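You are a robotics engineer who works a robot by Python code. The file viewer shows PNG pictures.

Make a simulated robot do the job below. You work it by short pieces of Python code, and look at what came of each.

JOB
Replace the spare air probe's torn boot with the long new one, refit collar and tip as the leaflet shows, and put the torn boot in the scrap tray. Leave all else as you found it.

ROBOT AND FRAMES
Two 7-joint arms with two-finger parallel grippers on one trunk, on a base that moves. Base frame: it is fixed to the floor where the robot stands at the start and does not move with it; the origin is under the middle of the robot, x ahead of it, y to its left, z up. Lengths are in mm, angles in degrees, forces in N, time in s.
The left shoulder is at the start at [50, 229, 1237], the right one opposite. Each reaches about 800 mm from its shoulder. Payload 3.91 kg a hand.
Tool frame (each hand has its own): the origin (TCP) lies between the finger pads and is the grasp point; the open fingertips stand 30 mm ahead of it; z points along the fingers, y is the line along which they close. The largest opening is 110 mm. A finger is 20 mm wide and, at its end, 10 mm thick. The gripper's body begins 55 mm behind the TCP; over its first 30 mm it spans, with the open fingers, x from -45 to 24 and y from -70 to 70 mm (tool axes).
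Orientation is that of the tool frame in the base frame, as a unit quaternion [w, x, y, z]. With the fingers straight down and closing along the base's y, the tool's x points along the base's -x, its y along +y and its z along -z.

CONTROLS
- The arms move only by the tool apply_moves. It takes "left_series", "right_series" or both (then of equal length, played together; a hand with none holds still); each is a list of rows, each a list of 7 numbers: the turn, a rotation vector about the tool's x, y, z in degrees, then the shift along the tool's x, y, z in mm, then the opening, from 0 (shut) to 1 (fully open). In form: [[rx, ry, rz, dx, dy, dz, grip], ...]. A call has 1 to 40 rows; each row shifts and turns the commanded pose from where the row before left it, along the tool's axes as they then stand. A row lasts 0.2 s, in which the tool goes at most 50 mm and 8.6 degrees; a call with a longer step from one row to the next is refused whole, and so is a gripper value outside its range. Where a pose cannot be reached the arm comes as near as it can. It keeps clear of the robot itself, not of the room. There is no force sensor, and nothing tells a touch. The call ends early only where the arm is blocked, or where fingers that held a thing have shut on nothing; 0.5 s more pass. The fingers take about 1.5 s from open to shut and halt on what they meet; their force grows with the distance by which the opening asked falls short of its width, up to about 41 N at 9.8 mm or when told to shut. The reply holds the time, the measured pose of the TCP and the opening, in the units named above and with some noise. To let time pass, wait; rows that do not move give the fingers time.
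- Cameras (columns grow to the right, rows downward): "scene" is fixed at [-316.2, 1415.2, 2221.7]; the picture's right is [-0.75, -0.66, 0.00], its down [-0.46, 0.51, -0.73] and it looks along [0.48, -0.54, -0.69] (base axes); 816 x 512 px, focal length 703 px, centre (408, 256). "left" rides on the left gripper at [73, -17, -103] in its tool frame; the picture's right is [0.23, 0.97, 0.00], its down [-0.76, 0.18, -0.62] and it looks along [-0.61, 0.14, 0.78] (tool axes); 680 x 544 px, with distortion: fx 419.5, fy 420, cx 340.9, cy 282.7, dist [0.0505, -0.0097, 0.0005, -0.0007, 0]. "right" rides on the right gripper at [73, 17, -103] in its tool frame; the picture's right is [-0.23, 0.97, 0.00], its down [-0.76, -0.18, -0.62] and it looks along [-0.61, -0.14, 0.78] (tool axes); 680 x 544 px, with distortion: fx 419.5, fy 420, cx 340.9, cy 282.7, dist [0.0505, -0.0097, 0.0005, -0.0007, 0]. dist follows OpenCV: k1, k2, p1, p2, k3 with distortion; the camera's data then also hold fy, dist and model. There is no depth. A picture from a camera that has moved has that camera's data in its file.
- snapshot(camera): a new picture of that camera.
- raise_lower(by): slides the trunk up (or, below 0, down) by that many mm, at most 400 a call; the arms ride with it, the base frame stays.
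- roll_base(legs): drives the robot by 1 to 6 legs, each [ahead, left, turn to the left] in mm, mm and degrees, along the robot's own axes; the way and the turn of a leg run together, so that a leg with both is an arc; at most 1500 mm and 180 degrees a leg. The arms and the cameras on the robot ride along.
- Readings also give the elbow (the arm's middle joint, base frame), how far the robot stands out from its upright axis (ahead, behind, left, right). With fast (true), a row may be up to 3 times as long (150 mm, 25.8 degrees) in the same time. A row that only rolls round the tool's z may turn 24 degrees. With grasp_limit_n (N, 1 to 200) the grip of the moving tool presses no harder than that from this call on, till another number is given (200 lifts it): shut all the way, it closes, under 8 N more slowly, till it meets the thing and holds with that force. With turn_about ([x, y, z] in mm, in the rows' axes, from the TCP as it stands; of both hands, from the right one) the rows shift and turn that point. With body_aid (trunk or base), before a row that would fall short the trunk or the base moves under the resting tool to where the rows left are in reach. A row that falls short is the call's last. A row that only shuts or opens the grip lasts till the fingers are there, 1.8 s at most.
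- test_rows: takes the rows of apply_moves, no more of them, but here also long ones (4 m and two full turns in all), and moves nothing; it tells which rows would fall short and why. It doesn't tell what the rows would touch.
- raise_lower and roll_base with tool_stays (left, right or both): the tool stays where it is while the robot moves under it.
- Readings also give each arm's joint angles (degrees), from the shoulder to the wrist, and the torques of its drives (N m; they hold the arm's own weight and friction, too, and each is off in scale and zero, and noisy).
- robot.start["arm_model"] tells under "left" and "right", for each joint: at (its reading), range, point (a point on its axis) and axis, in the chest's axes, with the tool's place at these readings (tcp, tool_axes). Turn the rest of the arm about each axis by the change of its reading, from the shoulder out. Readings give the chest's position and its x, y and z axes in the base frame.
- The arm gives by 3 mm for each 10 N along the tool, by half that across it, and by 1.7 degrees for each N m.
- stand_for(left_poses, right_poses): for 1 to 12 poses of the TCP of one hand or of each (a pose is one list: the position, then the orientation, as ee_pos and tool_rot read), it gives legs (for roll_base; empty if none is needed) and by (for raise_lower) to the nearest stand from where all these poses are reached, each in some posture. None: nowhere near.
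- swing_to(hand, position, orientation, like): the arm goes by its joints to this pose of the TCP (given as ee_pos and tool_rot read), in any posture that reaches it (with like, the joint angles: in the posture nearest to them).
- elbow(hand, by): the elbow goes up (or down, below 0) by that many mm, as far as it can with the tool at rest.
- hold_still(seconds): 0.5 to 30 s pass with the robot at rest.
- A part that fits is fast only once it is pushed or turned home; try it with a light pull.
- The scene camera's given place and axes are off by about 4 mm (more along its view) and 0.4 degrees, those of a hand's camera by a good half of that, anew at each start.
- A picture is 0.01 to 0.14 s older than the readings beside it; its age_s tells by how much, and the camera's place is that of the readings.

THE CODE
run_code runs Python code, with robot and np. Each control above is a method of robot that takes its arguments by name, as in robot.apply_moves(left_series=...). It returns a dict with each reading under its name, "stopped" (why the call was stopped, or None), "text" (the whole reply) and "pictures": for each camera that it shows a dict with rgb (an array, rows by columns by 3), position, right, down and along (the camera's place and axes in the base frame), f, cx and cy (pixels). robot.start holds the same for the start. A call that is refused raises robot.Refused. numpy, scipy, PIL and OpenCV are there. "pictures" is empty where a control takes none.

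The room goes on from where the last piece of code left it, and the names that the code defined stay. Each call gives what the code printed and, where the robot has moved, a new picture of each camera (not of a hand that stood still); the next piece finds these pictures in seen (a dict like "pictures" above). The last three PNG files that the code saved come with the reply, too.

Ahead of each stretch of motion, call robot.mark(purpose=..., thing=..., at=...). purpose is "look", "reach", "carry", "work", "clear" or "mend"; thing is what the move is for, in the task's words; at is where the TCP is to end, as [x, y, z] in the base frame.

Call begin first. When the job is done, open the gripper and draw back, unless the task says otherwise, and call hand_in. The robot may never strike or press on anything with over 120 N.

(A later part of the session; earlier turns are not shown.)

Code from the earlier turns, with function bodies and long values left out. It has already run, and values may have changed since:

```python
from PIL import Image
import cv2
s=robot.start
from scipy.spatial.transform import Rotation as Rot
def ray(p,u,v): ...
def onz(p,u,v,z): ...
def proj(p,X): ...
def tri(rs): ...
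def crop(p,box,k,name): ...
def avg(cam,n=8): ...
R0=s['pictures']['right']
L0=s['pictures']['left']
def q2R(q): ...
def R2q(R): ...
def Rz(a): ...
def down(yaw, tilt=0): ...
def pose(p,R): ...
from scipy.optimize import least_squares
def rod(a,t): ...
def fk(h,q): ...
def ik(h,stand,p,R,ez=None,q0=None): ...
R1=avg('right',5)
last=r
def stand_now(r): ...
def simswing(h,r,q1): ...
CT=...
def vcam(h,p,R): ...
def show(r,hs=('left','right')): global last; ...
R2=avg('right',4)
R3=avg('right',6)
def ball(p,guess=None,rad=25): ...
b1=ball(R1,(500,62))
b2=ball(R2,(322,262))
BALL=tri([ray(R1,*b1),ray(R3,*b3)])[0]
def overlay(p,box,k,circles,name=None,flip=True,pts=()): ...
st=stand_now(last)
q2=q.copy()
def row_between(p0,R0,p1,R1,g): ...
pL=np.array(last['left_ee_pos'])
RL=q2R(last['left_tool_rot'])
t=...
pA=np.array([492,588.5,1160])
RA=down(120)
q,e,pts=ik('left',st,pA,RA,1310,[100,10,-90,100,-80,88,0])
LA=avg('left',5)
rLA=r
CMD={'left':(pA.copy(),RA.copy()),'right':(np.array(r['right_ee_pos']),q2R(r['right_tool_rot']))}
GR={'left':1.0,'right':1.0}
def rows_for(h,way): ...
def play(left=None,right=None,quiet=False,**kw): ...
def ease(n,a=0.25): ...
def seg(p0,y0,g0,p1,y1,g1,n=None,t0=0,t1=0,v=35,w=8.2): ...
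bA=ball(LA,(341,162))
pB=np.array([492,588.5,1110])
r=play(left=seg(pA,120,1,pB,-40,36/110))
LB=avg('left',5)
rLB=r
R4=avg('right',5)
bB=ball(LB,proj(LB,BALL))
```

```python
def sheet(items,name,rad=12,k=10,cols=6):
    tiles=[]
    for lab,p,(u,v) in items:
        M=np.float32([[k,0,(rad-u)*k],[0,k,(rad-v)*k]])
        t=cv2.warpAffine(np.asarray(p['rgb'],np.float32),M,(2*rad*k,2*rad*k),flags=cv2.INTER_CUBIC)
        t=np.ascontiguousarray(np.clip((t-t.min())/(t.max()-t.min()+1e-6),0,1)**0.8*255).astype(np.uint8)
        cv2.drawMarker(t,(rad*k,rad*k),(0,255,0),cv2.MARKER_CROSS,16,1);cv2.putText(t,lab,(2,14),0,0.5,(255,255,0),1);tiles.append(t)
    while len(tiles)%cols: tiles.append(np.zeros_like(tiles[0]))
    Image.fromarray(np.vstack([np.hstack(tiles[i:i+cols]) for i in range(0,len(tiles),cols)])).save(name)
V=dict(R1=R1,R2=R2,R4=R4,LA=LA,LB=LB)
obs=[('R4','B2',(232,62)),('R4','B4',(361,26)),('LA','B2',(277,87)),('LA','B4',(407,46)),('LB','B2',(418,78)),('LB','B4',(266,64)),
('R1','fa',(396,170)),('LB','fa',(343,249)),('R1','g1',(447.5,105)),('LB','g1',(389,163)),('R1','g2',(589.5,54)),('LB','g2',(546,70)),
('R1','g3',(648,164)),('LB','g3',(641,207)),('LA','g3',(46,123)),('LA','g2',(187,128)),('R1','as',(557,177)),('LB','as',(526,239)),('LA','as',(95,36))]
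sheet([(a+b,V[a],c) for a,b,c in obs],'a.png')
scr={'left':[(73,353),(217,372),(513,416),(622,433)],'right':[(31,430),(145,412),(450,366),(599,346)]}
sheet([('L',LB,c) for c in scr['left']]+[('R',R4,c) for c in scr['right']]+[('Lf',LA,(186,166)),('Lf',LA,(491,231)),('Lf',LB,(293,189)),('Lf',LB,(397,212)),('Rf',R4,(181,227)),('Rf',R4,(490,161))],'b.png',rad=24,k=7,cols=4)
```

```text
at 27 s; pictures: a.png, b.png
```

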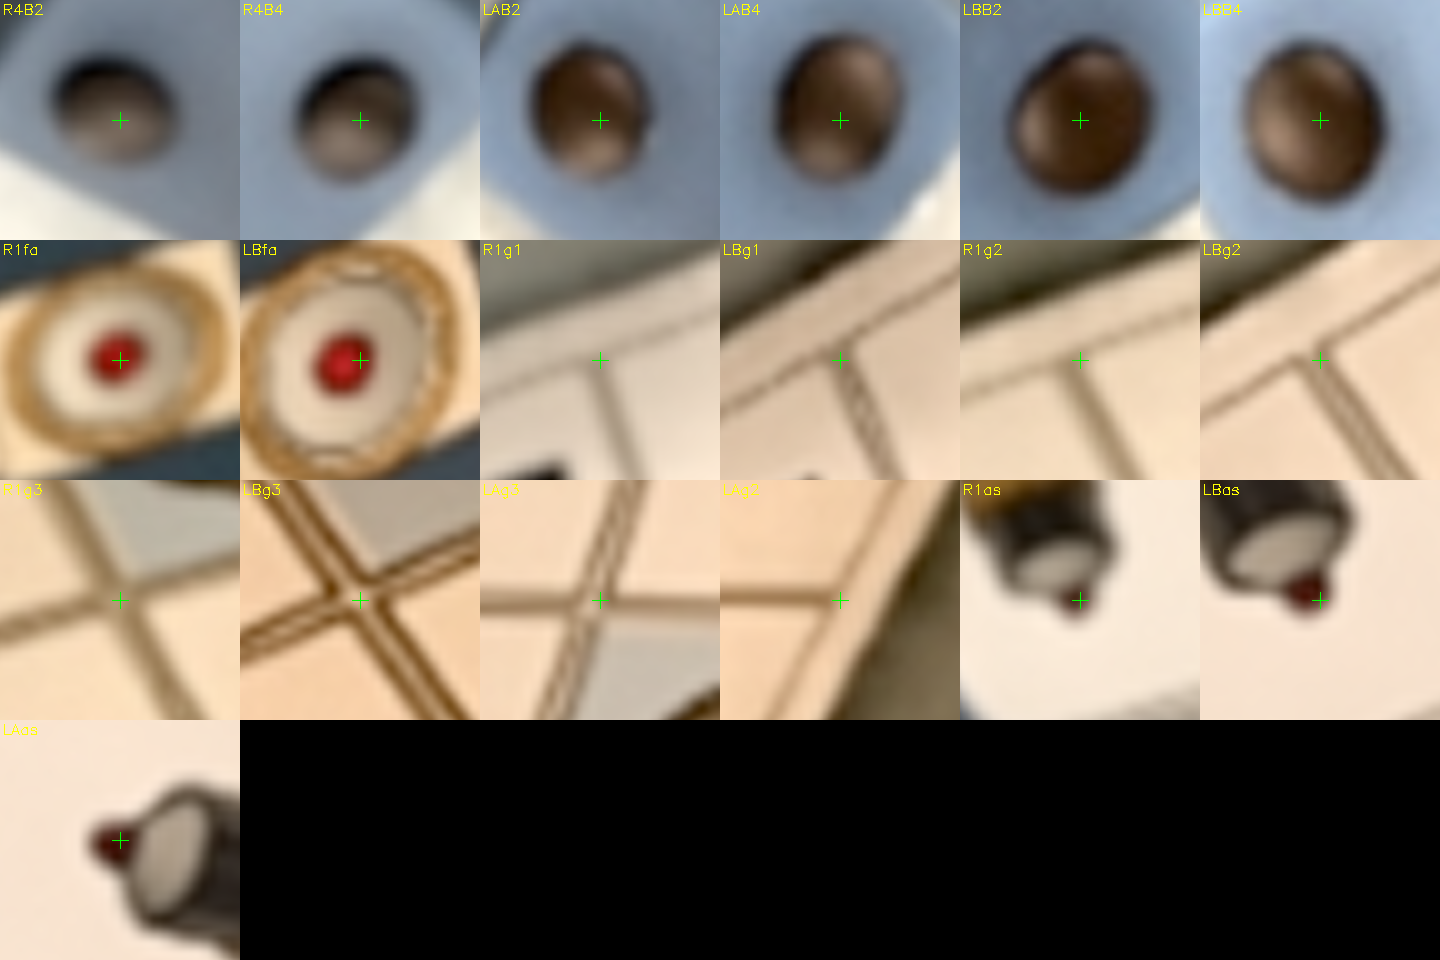

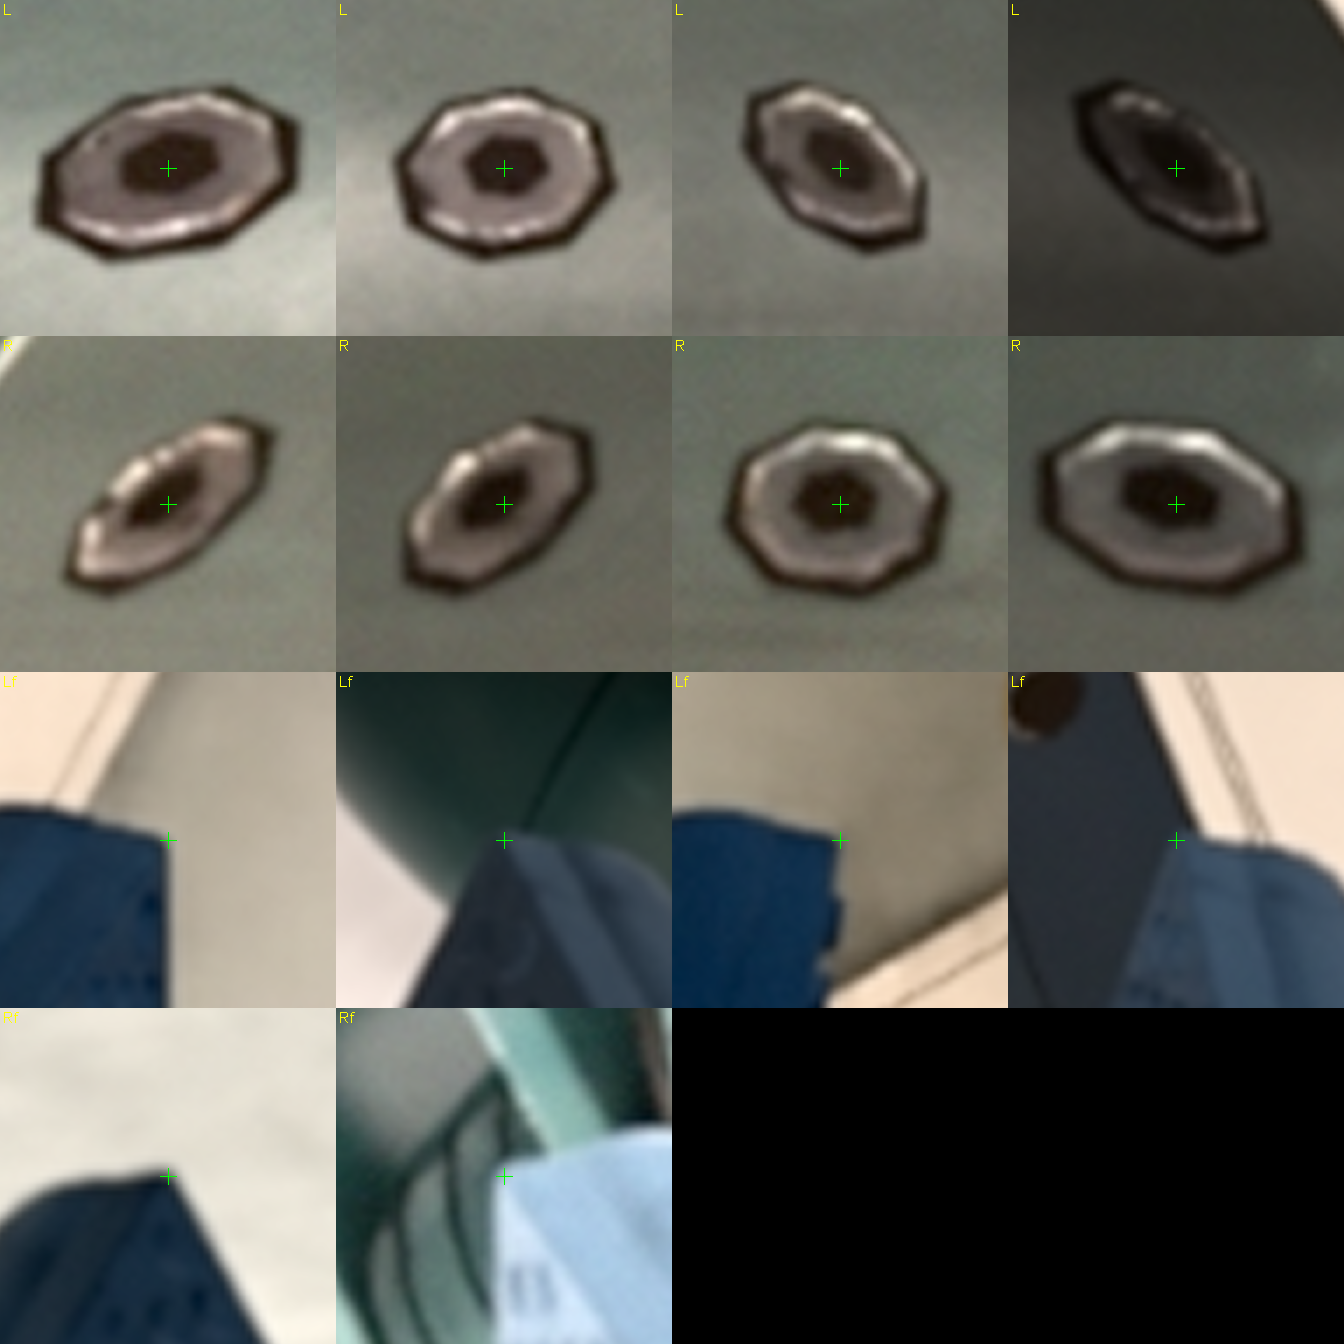

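```python
sheet([('L0',L0,(186,166)),('L0',L0,(186,215)),('L0',L0,(490,231)),('L0',L0,(470,270)),('R1',R1,(182,227)),('R1',R1,(203,267)),('R1',R1,(489.5,161)),('R1',R1,(490,209)),('LA',LA,(186,215)),('LA',LA,(470,270)),('R4',R4,(203,267)),('R4',R4,(490,209))],'b.png',rad=16,k=10,cols=4)
```

```text
at 27 s; pictures: b.png
```

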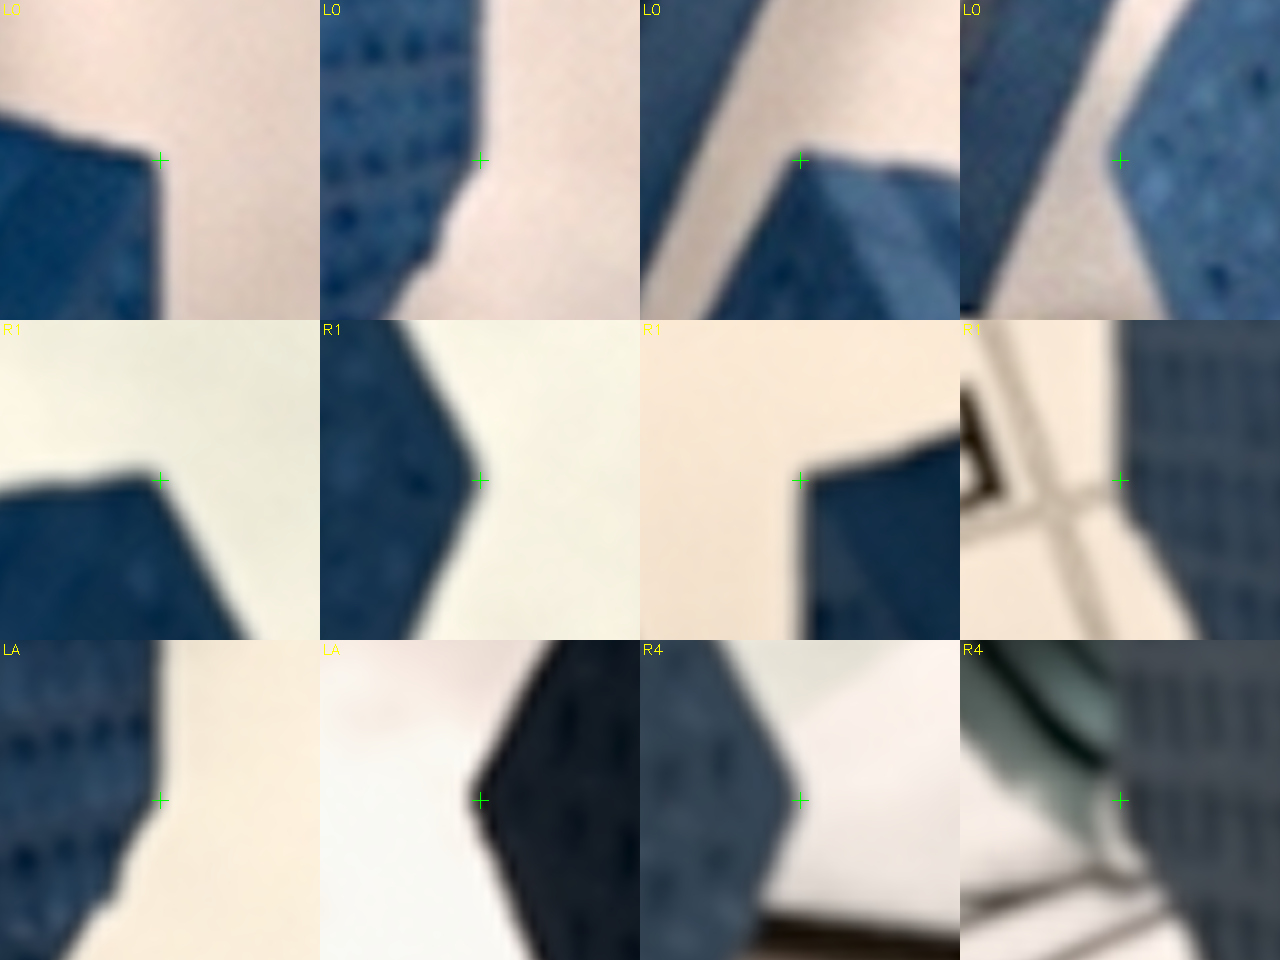

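```python
def axes(p): return np.array([p['right'],p['down'],p['along']]).T
for h,p,rr in (('left',L0,s),('left',LA,rLA),('left',LB,rLB),('right',R0,s),('right',R3,rLA),('right',R4,rLB)):
    R=q2R(rr[h+'_tool_rot']);d=p['position']-np.array(rr[h+'_ee_pos'])
    print(h,R.T@d,'world diff',d-R@CT[h][0],Rot.from_matrix(R.T@axes(p)@CT[h][1]).as_rotvec(degrees=True),p['position'])
OBS=[('R4','B2',(231.4,61.1)),('R4','B4',(360.7,26)),('LA','B2',(276,86.1)),('LA','B4',(406.8,44.9)),('LB','B2',(418,77.8)),('LB','B4',(265.5,64.3)),
('R1','fa',(395.7,169.7)),('LB','fa',(341.4,249.4)),('R1','g1',(446.8,104.8)),('LB','g1',(388.5,162.1)),('R1','g2',(587.8,53.9)),('LB','g2',(544.8,69.2)),
('R1','g3',(647.8,163.6)),('LB','g3',(640.5,206.5)),('LA','g3',(45.3,123.4)),('LA','g2',(186.8,127.7)),('R1','as',(556.5,176.9)),('LB','as',(524.6,238.3)),('LA','as',(94.3,36.5)),
('R1','ball',b1),('R2','ball',b2),('R4','ball',ball(R4,(322,263))),('LA','ball',bA),('LB','ball',bB)]
SCR={'left':[(73.2,352.6),(217.3,371.6),(513,415.3),(621.6,432.4)],'right':[(30.7,429.8),(143.8,411.4),(449.4,365.4),(597.9,345.1)]}
FING={'left':[(186,165.6),(186,215),(489.2,229.9),(468.8,269.5)],'right':[(181.5,226),(203.2,266.8),(489.6,160.3),(489.7,210)]}
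def ortho(A): U,_,Vt=np.linalg.svd(A);return U@Vt
def corr(p,d):
    A=ortho(axes(p));B=A@Rot.from_rotvec(d[3:6],degrees=True).as_matrix()
    q=dict(p);q.update(position=np.array(p['position'])+A@d[:3],right=B[:,0],down=B[:,1],along=B[:,2]);return q
def BA(OBS,V,usef=True):
    names=sorted({o[1] for o in OBS});vs=sorted({o[0] for o in OBS})
    X0=np.array([tri([ray(V[a],*c) for a,b,c in OBS if b==n])[0] for n in names])
    TC={h:vcam(h,np.zeros(3),np.eye(3)) for h in CT}
    def un(x): return {'left':x[:6],'right':x[6:12]},x[12:19],x[19:19+X0.size].reshape(-1,3),x[19+X0.size:].reshape(-1,6)
    def f(x):
        D,g,X,N=un(x);res=[]
        C={v:corr(V[v],D['left' if v[0]=='L' else 'right']+N[i]) for i,v in enumerate(vs)}
        for a,b,c in OBS: res+=list((proj(C[a],X[names.index(b)])-c)/0.4)
        for h in CT:
            c=corr(TC[h],D[h])
            if usef:
                res+=list(((proj(c,[[g[0],y,g[1]] for y in (-g[2],-g[3],g[3],g[2])])-SCR[h])/0.5).ravel())
                res+=list(((proj(c,[[g[4]*a,g[5]*b,g[6]] for b in (-1,1) for a in (1,-1)])-FING[h])/0.5).ravel())
            res+=list(D[h][:3]/2)+list(D[h][3:]/0.3)
        res+=[(g[5]-55)/0.3,(g[6]-30)/0.3]+list((N[:,:3]/0.5).ravel())+list((N[:,3:]/0.1).ravel())
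        return np.array(res)
    o=least_squares(f,np.r_[np.zeros(12),24,-62,40,24,9,55,30,X0.ravel(),np.zeros(6*len(vs))])
    D,g,X,N=un(o.x);print('cost',o.cost,'D',D,'g',g);print(dict(zip(vs,N)));print(dict(zip(names,X)))
    return D,dict(zip(names,X)),dict(zip(vs,N))
BA(OBS,V,False)
DC,XP,NV=BA(OBS,V)
```

```text
left [  72.89  -17.51 -102.61] world diff [ 0.11 -0.51 -0.39] [-0.16  0.13  0.  ] [ -15.8  571.7 1271.7]
left [  74.13  -15.42 -102.3 ] world diff [-0.81 -1.77 -0.7 ] [-0.05 -0.05 -0.06] [ 542.7  532.7 1262.3]
left [  73.56  -16.74 -102.34] world diff [-0.27  0.55 -0.66] [-0.02 -0.06  0.16] [ 425.3  622.3 1214. ]
right [  73.7   15.4 -102.1] world diff [-0.7 -1.6 -0.9] [-0.03 -0.01  0.  ] [ 274.2   70.  1317.2]
right [  72.81   16.45 -101.86] world diff [-0.4   0.89 -0.83] [ 0.07  0.05 -0.01] [ 703.9  399.  1173.2]
right [  72.7    16.02 -101.98] world diff [-0.2   1.27 -0.66] [-0.07  0.07 -0.09] [ 704.   398.9 1173.2]
cost 6.794944118615946 D {'left': array([-0.66, -2.68, -2.96,  0.01,  0.02,  0.14]), 'right': array([ 3.06, -1.15, -0.33,  0.17, -0.06, -0.08])} g [  3502.25   8139.4  -13839.09  -5925.58   6796.1      55.       30.  ]
{'LA': array([ 0.09, -0.2 , -0.05,  0.01, -0.01, -0.01]), 'LB': array([-0.13,  0.03, -0.13, -0.01,  0.01,  0.03]), 'R1': array([ 0.25, -0.  , -0.06,  0.01,  0.  , -0.03]), 'R2': array([-0.08,  0.22,  0.01, -0.05, -0.02, -0.  ]), 'R4': array([ 0.03, -0.29,  0.03,  0.06,  0.01,  0.02])}
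{'B2': array([519.41, 639.44, 863.48]), 'B4': array([459.17, 540.3 , 863.56]), 'as': array([622.36, 665.62, 963.84]), 'ball': array([ 489.32,  589.9 , 1065.28]), 'fa': array([604.23, 531.07, 912.03]), 'g1': array([570.15, 593.79, 864.37]), 'g2': array([558.02, 725.99, 861.9 ]), 'g3': array([622.37, 732.11, 974.35])}
cost 11.837951923565727 D {'left': array([ 0.08, -2.18, -3.89,  0.01,  0.06,  0.11]), 'right': array([ 2.82, -0.54, -1.38,  0.18, -0.05, -0.12])} g [ 23.02 -62.45  44.96  24.68   9.4   54.87  30.06]
{'LA': array([-0.51, -0.15, -0.02,  0.01, -0.08, -0.02]), 'LB': array([-0.66, -0.09, -0.15,  0.  , -0.02,  0.04]), 'R1': array([ 0.33,  0.05, -0.08,  0.  ,  0.02, -0.01]), 'R2': array([-0.01,  0.21,  0.01, -0.04, -0.  , -0.  ]), 'R4': array([ 0.11, -0.3 ,  0.03,  0.06,  0.03,  0.04])}
{'B2': array([519.49, 639.85, 863.24]), 'B4': array([459.09, 540.34, 863.29]), 'as': array([622.75, 666.15, 963.95]), 'ball': array([ 489.31,  590.08, 1065.75]), 'fa': array([604.64, 531.14, 911.97]), 'g1': array([570.41, 594.06, 864.13]), 'g2': array([558.18, 726.72, 861.62]), 'g3': array([622.72, 732.86, 974.51])}
at 27 s; pictures: none, as the robot has not moved
```

```python
for h in CT: CT[h]=(CT[h][0],ortho(CT[h][1]))
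def look(h,n=5): return corr(avg(h,n),DC[h])
TCAM={h:corr(vcam(h,np.zeros(3),np.eye(3)),DC[h]) for h in CT}
def tool_of(h,c):
    R=axes(c)@axes(TCAM[h]).T;return c['position']-R@TCAM[h]['position'],R
BALL=XP['ball'];x,y,z=BALL
cLB=corr(LB,DC['left']);cR4=corr(R4,DC['right'])
prof=[(-9.5,9),(-23.5,9),(-23.5,10.5),(-33.5,10.5),(-73.5,8)]
a=overlay(corr(R4,DC['right']+NV['R4']),(280,155,360,275),9,[(x,y,z+a,b) for a,b in prof])
b=overlay(corr(LB,DC['left']+NV['LB']),(303,100,383,220),9,[(x,y,z+a,b) for a,b in prof])
Image.fromarray(np.hstack([a,b])).save('a.png')
pT,RT=tool_of('left',cLB);print(pT,RT[:,2]*1000,onz(cLB,*bB,z))
overlay(cR4,(260,240,400,320),9,[],'b.png',pts=[pT+RT@np.array([9.4*a,18.3*b,30]) for a in (1,-1) for b in (1,-1)])
```

```text
[ 492.24  588.23 1111.12] [  -0.33   -4.08 -999.99] [ 489.81  590.74 1065.75]
at 27 s; pictures: a.png, b.png
```

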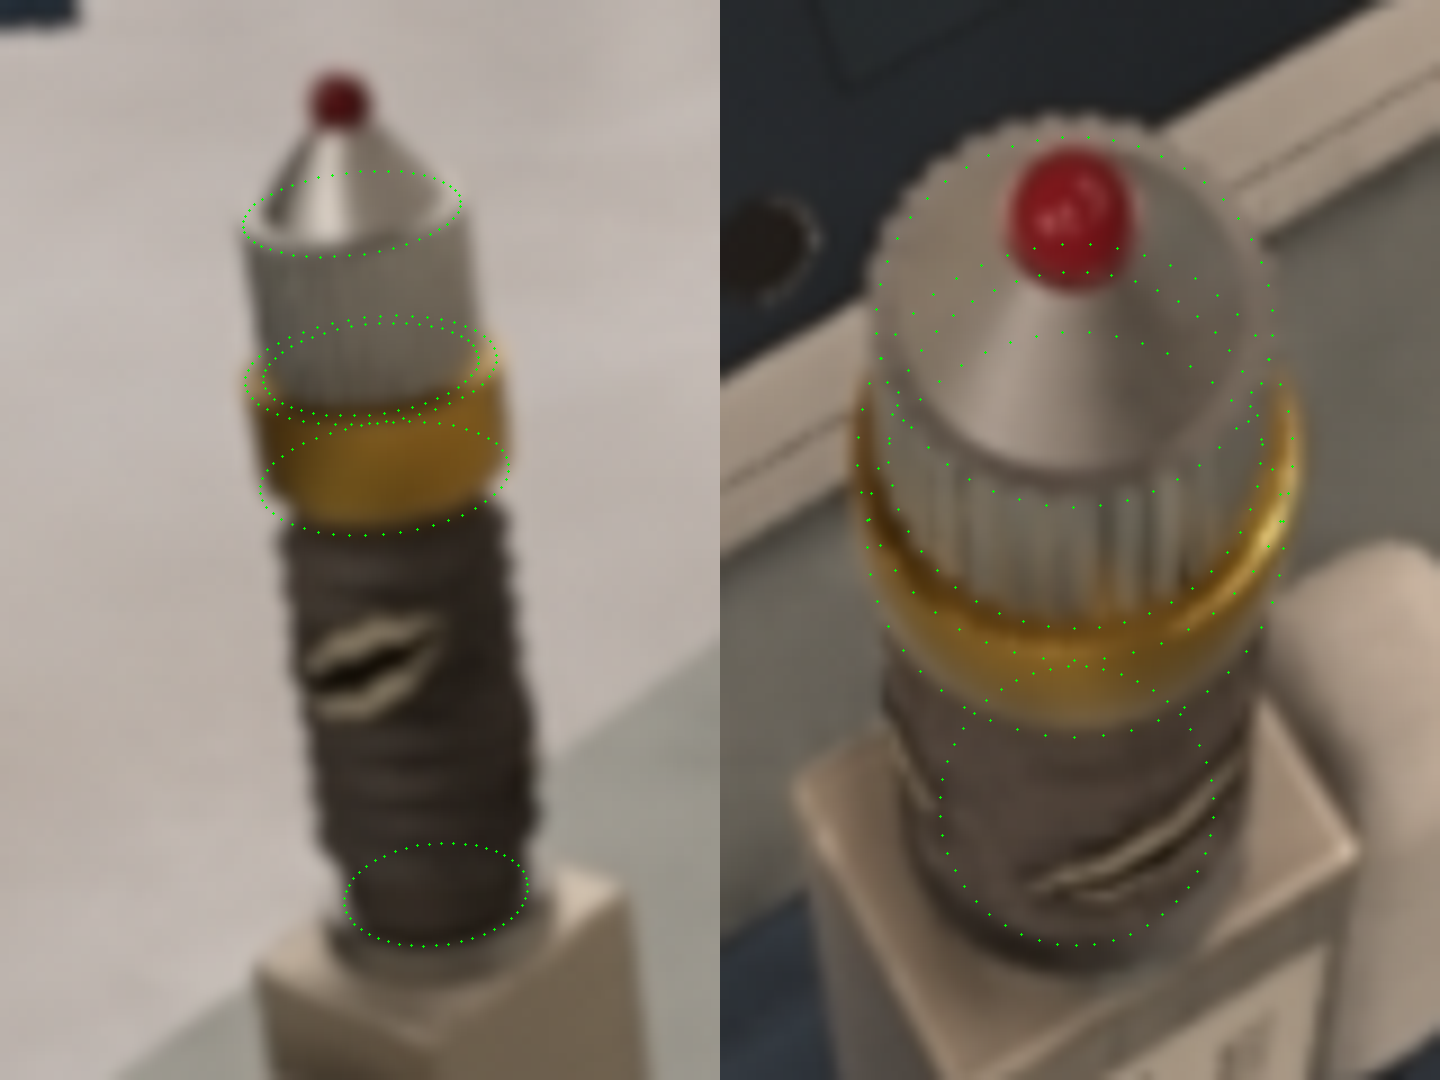

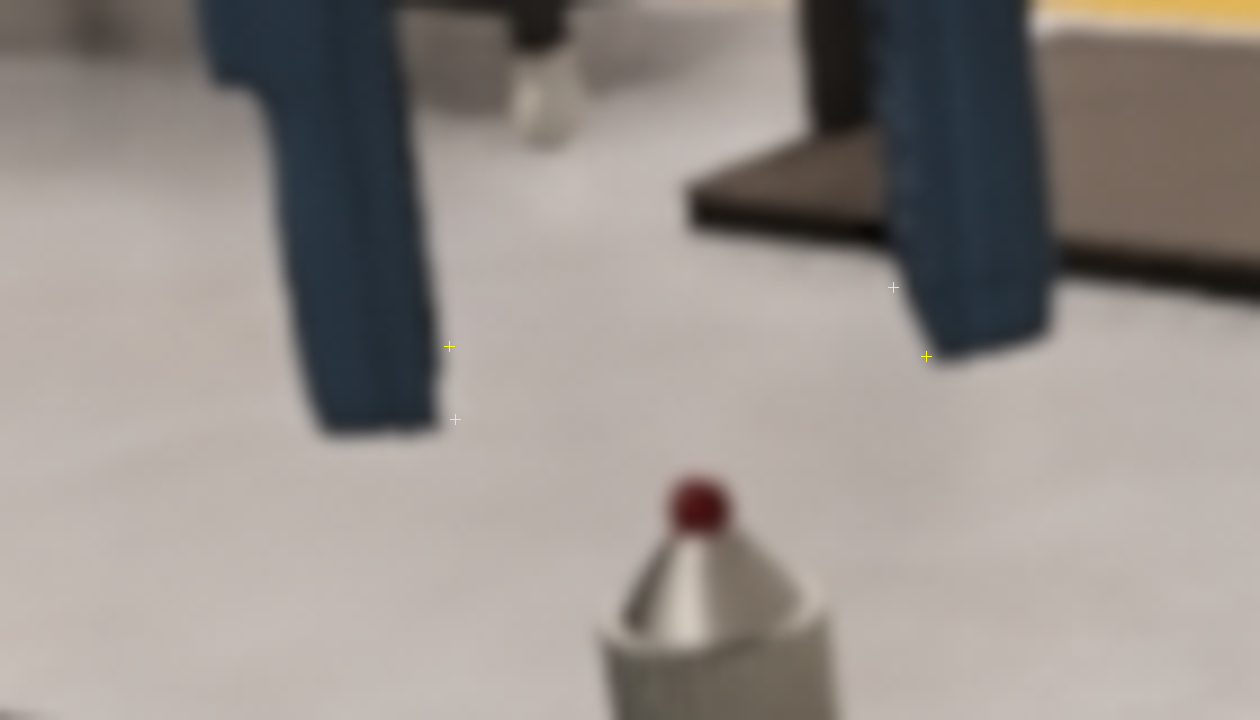

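```python
AX=np.array([489.5,590.4])
pG=np.array([*AX,1074.5])
r=play(left=seg(pB,-40,GR['left'],pG,-46,28/110,n=5))
def status(h='left',zb=None):
    c=look(h);pT,RT=tool_of(h,c)
    print('tool',pT,'axis',RT[:,2]*1000,'cmd',CMD[h][0])
    return c,pT,RT
cL,pT,RT=status()
b=ball(cL,proj(cL,BALL));X=onz(cL,*b,BALL[2]);print(b,X,'in tool',RT.T@(X-pT))
cR=look('right')
a=overlay(cR,(275,195,365,305),9,[]);b_=overlay(cL,(270,150,405,315),6,[])
Image.fromarray(np.hstack([a,b_])).save('a.png')
```

```text
left [488.2, 592.2, 1074.5] yaw -45.8 z [   -3.    -1. -1000.] w 28.8 q [87.7, 7.9, -82.8, 104.6, -90.3, 97.1, -158.5] tq [13.1, 0.23, 5.82, 0.96, 0.14, 0.18, -0.08] el [357.7, 859.6, 1224.9]
t 28.5 base [167.4, 462.8, 29.3] [165.4, 462.7, 1236.5]
  err left [-1.3  1.8  0. ] [-0.06  0.15  0.2 ] w 28.8 tq7 -0.08
tool [ 488.67  590.26 1074.29] axis [  -2.59   -3.82 -999.99] cmd [ 489.5  590.4 1074.5]
[342.38 257.32] [ 489.37  590.64 1065.75] in tool [-0.21  0.81  8.54]
at 28 s; pictures: scene, left, a.png
```

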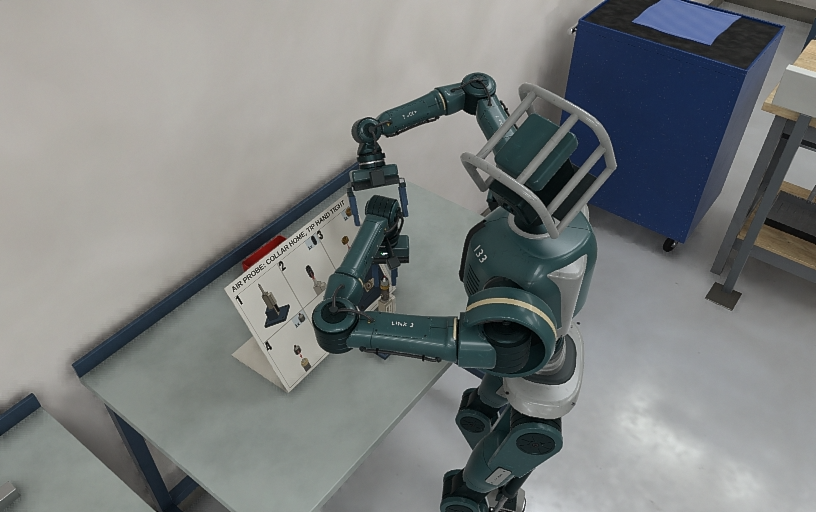

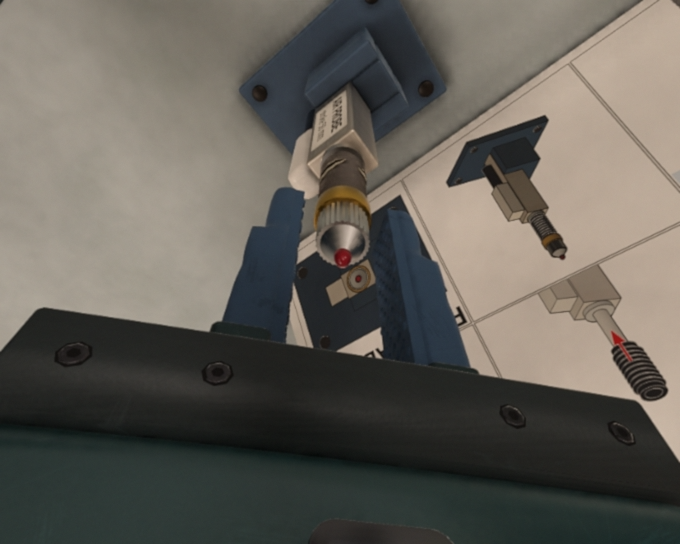

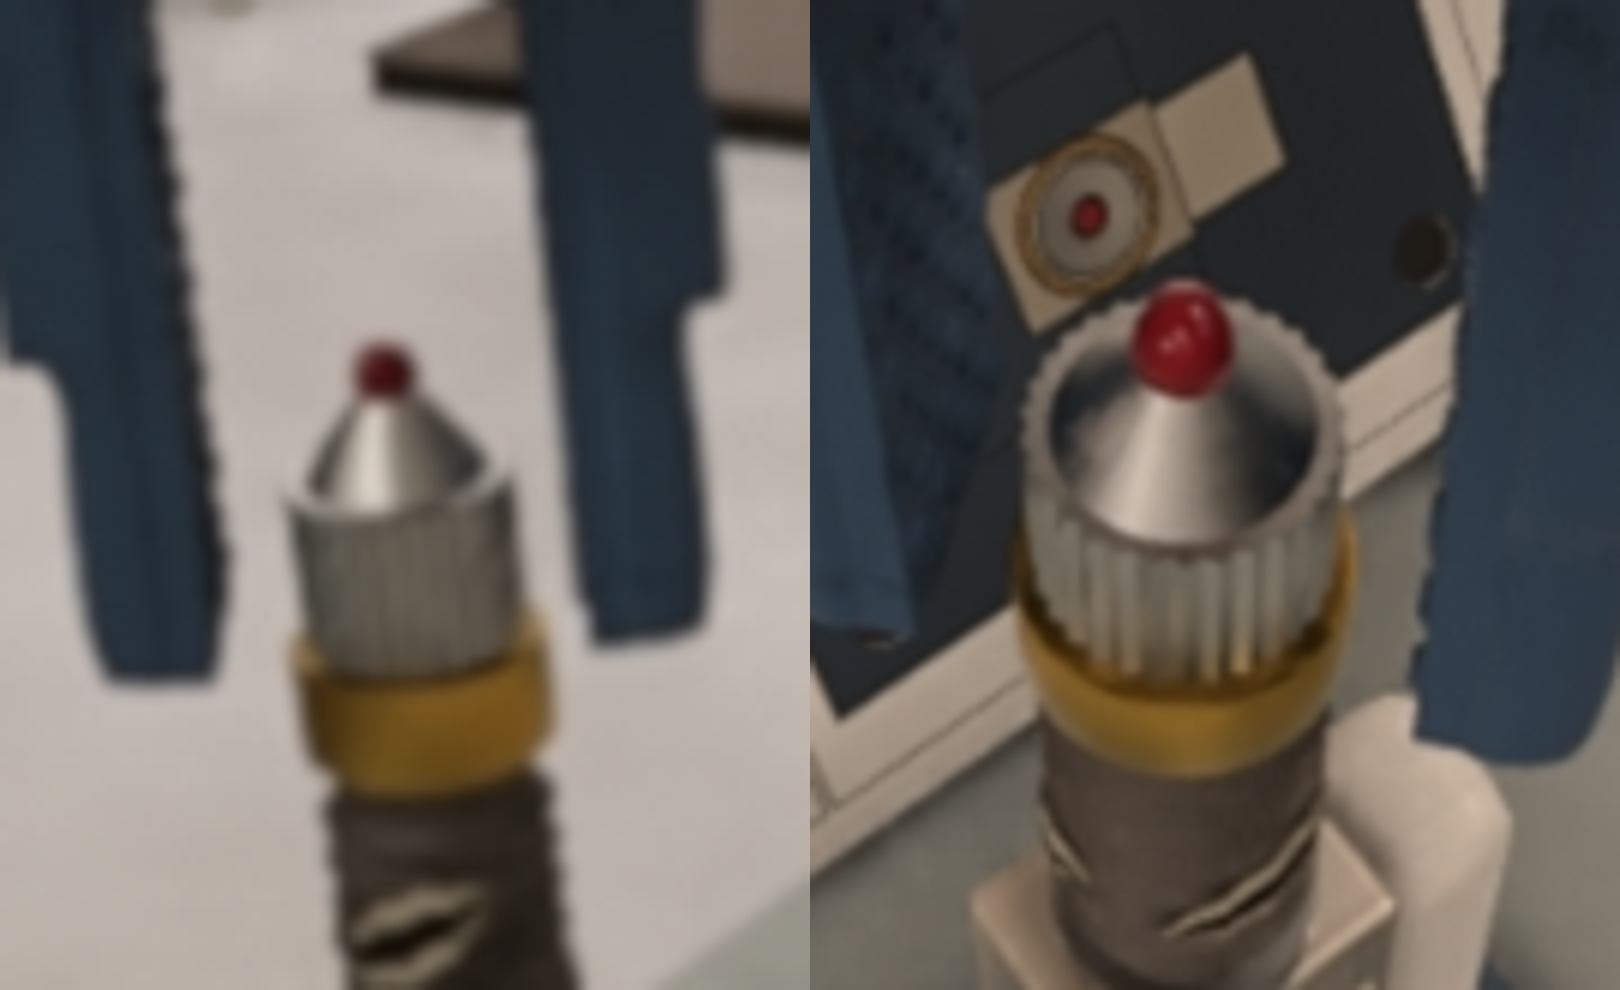

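```python
cR_ref=cR
def ballz(c):
    b=ball(c,proj(c,BALL+[0,0,3]),18);o,d=ray(c,*b);t=((BALL[:2]-o[:2])@d[:2])/(d[:2]@d[:2]);return o+d*t
print('ball side',ballz(cR))
pG=np.array([489.7,590.5,1075.3])
robot.mark(purpose="work",thing="tip",at=list(pG))
r=play(left=[(pG,down(-46),24/110),(pG,down(-46),0)],quiet=True)
cL1,pT,RT=status();b=ball(cL1,(342,257));print(b, RT.T@(onz(cL1,*b,BALL[2])-pT))
def screw(p0,y0,p1,y1,g,n): return seg(p0,y0,g,p1,y1,g,n=n)
try:
    r=play(left=screw(pG,-46,pG+[0,0,0.8],134,0,14))
except robot.Refused as ex: print('refused',ex)
cL,pT,RT=status();b=ball(cL,(342,257));print(b)
cR=look('right');print('ball side',ballz(cR))
def pair(cR,*cLs,name='a.png'):
    Image.fromarray(np.hstack([overlay(cR,(285,195,355,305),9,[])]+[overlay(c,(295,150,385,315),6,[]) for c in cLs])).save(name)
pair(cR,cL1,cL)
```

```text
ball side [ 489.52  590.31 1066.46]
t 29.8 base [167.4, 462.8, 29.3] [165.5, 462.8, 1236.5]
  err left [-1.1  0.6 -0.1] [-0.11  0.04  0.2 ] w 17.8 tq7 -0.06
tool [ 489.96  591.   1076.01] axis [   -0.33    -0.72 -1000.  ] cmd [ 489.7  590.5 1075.3]
[339.36 254.83] [-0.62 -0.12 10.26]
left [490.1, 590.0, 1075.1] yaw 133.8 z [    3.     1. -1000.] w 17.8 q [88.1, 7.7, -82.9, 104.5, -90.3, 97.0, 21.2] tq [13.09, -0.11, 5.72, 0.74, -0.04, 0.07, 0.03] el [356.8, 858.7, 1227.7]
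t 33.1 base [167.4, 462.8, 29.3] [165.4, 462.7, 1236.6]
  err left [ 0.4 -0.5 -1. ] [ 0.06 -0.15 -0.16] w 17.8 tq7 0.03
tool [ 489.74  590.09 1076.76] axis [    2.74     0.82 -1000.  ] cmd [ 489.7  590.5 1076.1]
[340.09 254.51]
ball side [ 489.62  590.42 1066.85]
at 33 s; pictures: scene, left, a.png
```

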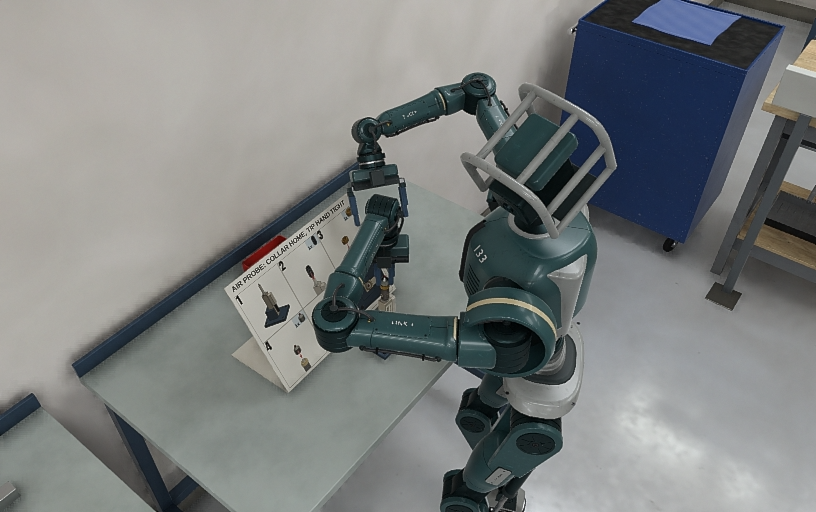

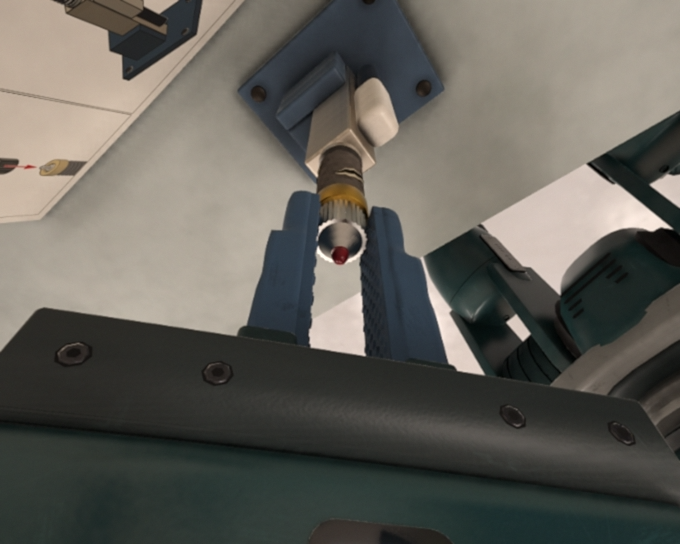

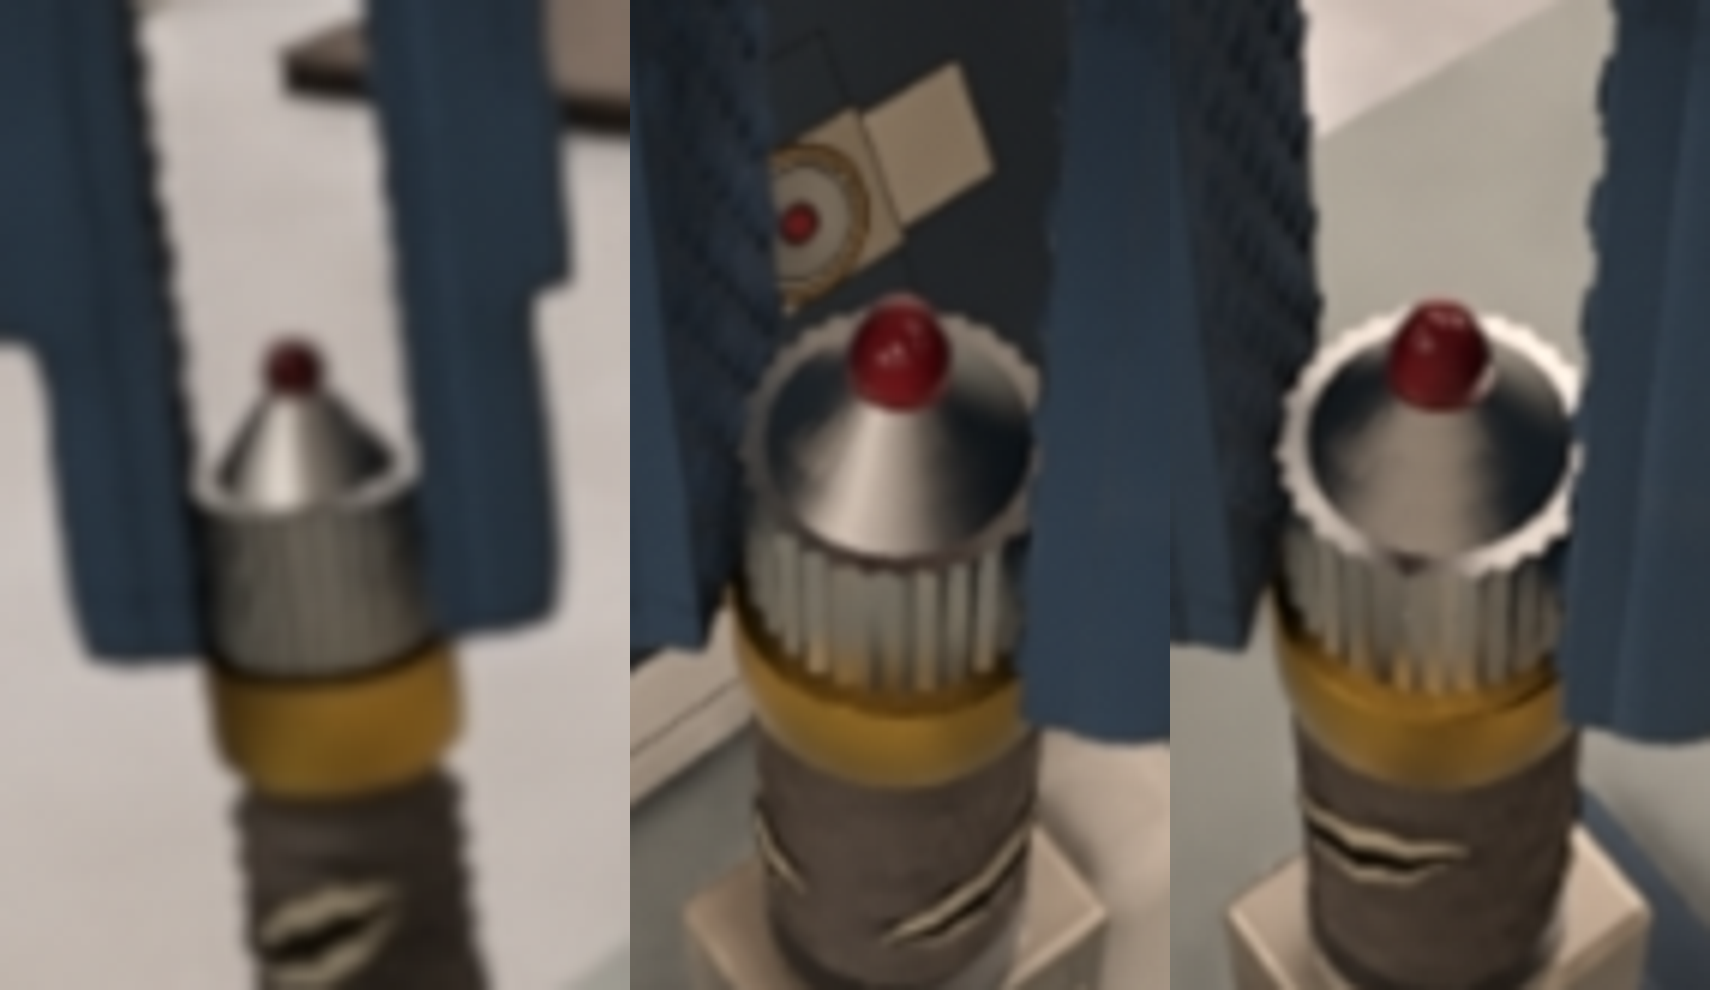

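```python
def rep():
    global cL,cR,pT,RT
    cL,pT,RT=status();b=ball(cL,(342,257));print('ball in hand',b)
    cR=look('right')
    try: print('ball side',ballz(cR))
    except Exception as ex: print('no ball')
    pair(cR,cL)
p0=CMD['left'][0]
r=play(left=screw(p0,134,p0+[0,0,2.0],277,0,10));rep()
```

```text
left [489.3, 591.3, 1076.2] yaw -82.6 z [   -5.     4. -1000.] w 17.8 q [88.6, 7.7, -83.3, 104.2, -89.6, 96.9, 164.5] tq [14.89, -0.75, 7.72, 0.03, -0.13, -0.22, 0.03] el [357.9, 858.7, 1233.0]
t 35.5 base [167.3, 462.8, 29.3] [165.3, 463.1, 1236.5]
  err left [-0.4  0.8 -1.9] [0.23 0.26 0.38] w 17.8 tq7 0.03
tool [ 490.66  591.82 1075.71] axis [   -1.99     1.94 -1000.  ] cmd [ 489.7  590.5 1078.1]
ball in hand [339.82 254.94]
ball side [ 488.72  589.42 1067.56]
at 35 s; pictures: scene, left, a.png
```

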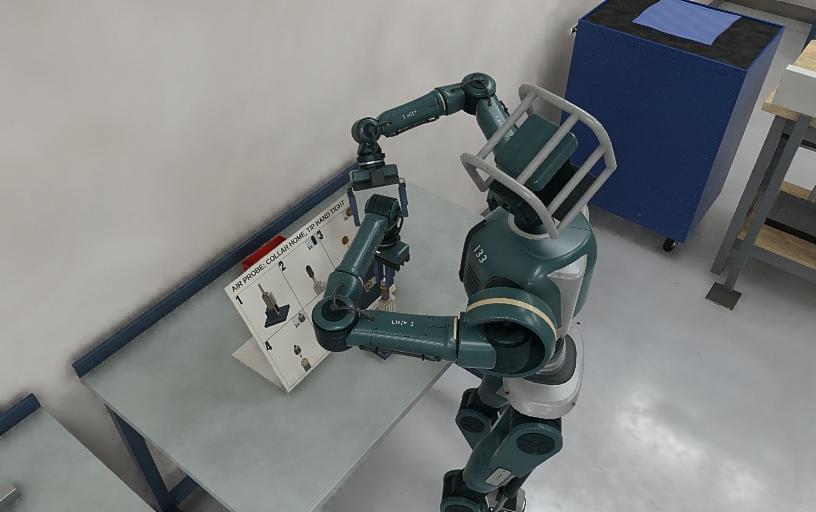

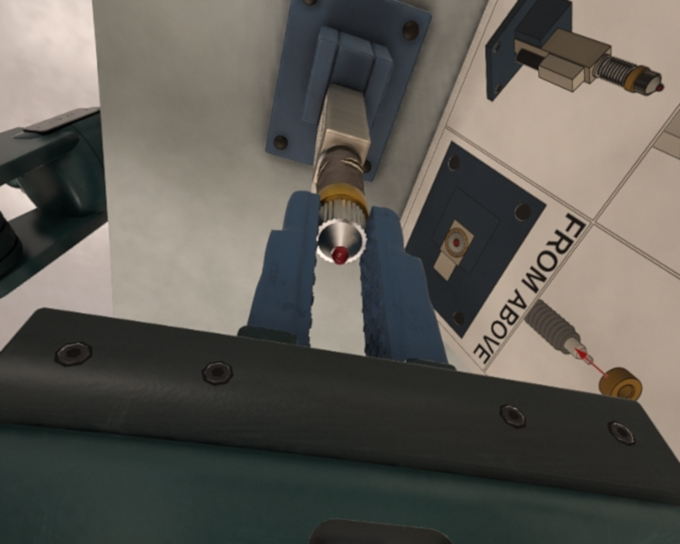

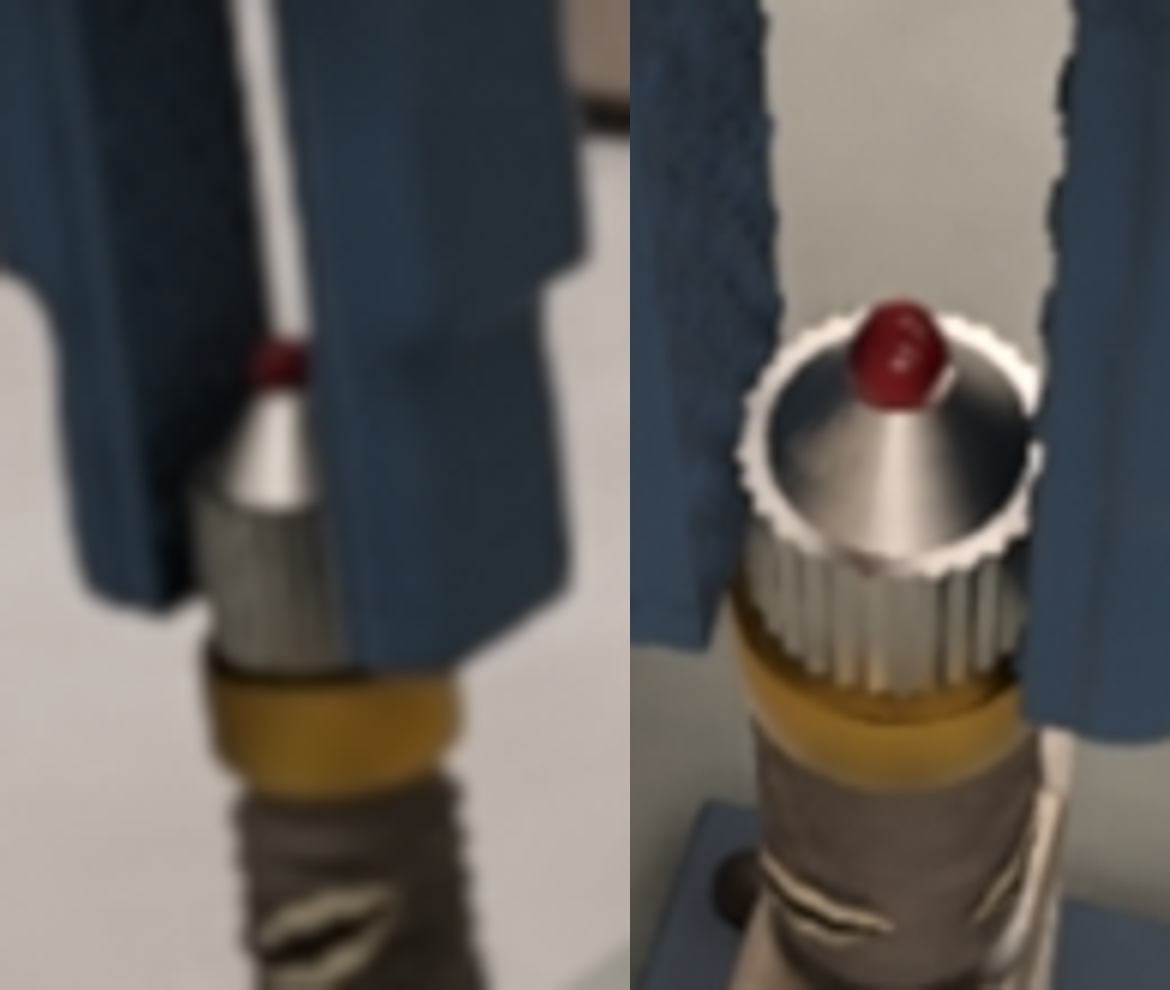

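```python
def wind(p0,y0,p1,y1,g,w=23.0,a=0.12):
    n=2
    while np.max(np.diff(np.r_[0,ease(n,a)]))*abs(y1-y0)>w: n+=1
    return [(np.array(p0)+(np.array(p1)-p0)*u,down(y0+(y1-y0)*u),g) for u in ease(n,a)]
GO=26/110
def regrip(z,yf,yt):
    p=np.array([489.7,590.5,z]);return [(p,down(yf),0),(p,down(yf),GO)]+wind(p,yf,p,yt,GO)+[(p,down(yt),GO),(p,down(yt),0)]
p=np.array([489.7,590.5,1076.3])
robot.mark(purpose="work",thing="tip",at=[489.7,590.5,1079])
r=play(left=regrip(1076.3,277,-48));rep()
r=play(left=wind(p,-48,p+[0,0,2.6],277,0,w=20));rep()
```

```text
left [489.0, 591.1, 1076.5] yaw -48.1 z [   -1.     3. -1000.] w 17.8 q [88.7, 7.8, -83.3, 104.5, -89.7, 96.7, -160.7] tq [12.9, -0.91, 5.28, 1.21, 0.33, 0.0, 0.02] el [355.6, 857.0, 1231.4]
t 40.1 base [167.4, 462.8, 29.3] [165.5, 462.8, 1236.5]
  err left [-0.7  0.6  0.2] [ 0.15  0.06 -0.05] w 17.8 tq7 0.02
tool [ 489.97  591.   1076.49] axis [   -1.8      2.44 -1000.  ] cmd [ 489.7  590.5 1076.3]
ball in hand [339.85 253.84]
ball side [ 489.7   590.51 1067.05]
left [488.9, 591.1, 1077.4] yaw -82.9 z [   -2.     4. -1000.] w 17.8 q [89.1, 7.8, -83.5, 104.4, -89.3, 96.5, 164.4] tq [14.65, 0.59, 7.53, 0.59, -0.03, 0.02, 0.02] el [355.3, 860.2, 1234.0]
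t 44.1 base [167.4, 462.8, 29.3] [165.6, 462.8, 1236.5]
  err left [-0.8  0.6 -1.5] [0.24 0.1  0.06] w 17.8 tq7 0.02
tool [ 490.05  590.89 1078.  ] axis [    0.77     1.72 -1000.  ] cmd [ 489.7  590.5 1078.9]
ball in hand [339.83 253.88]
ball side [ 488.63  589.33 1068.11]
at 44 s; pictures: scene, a.png
```

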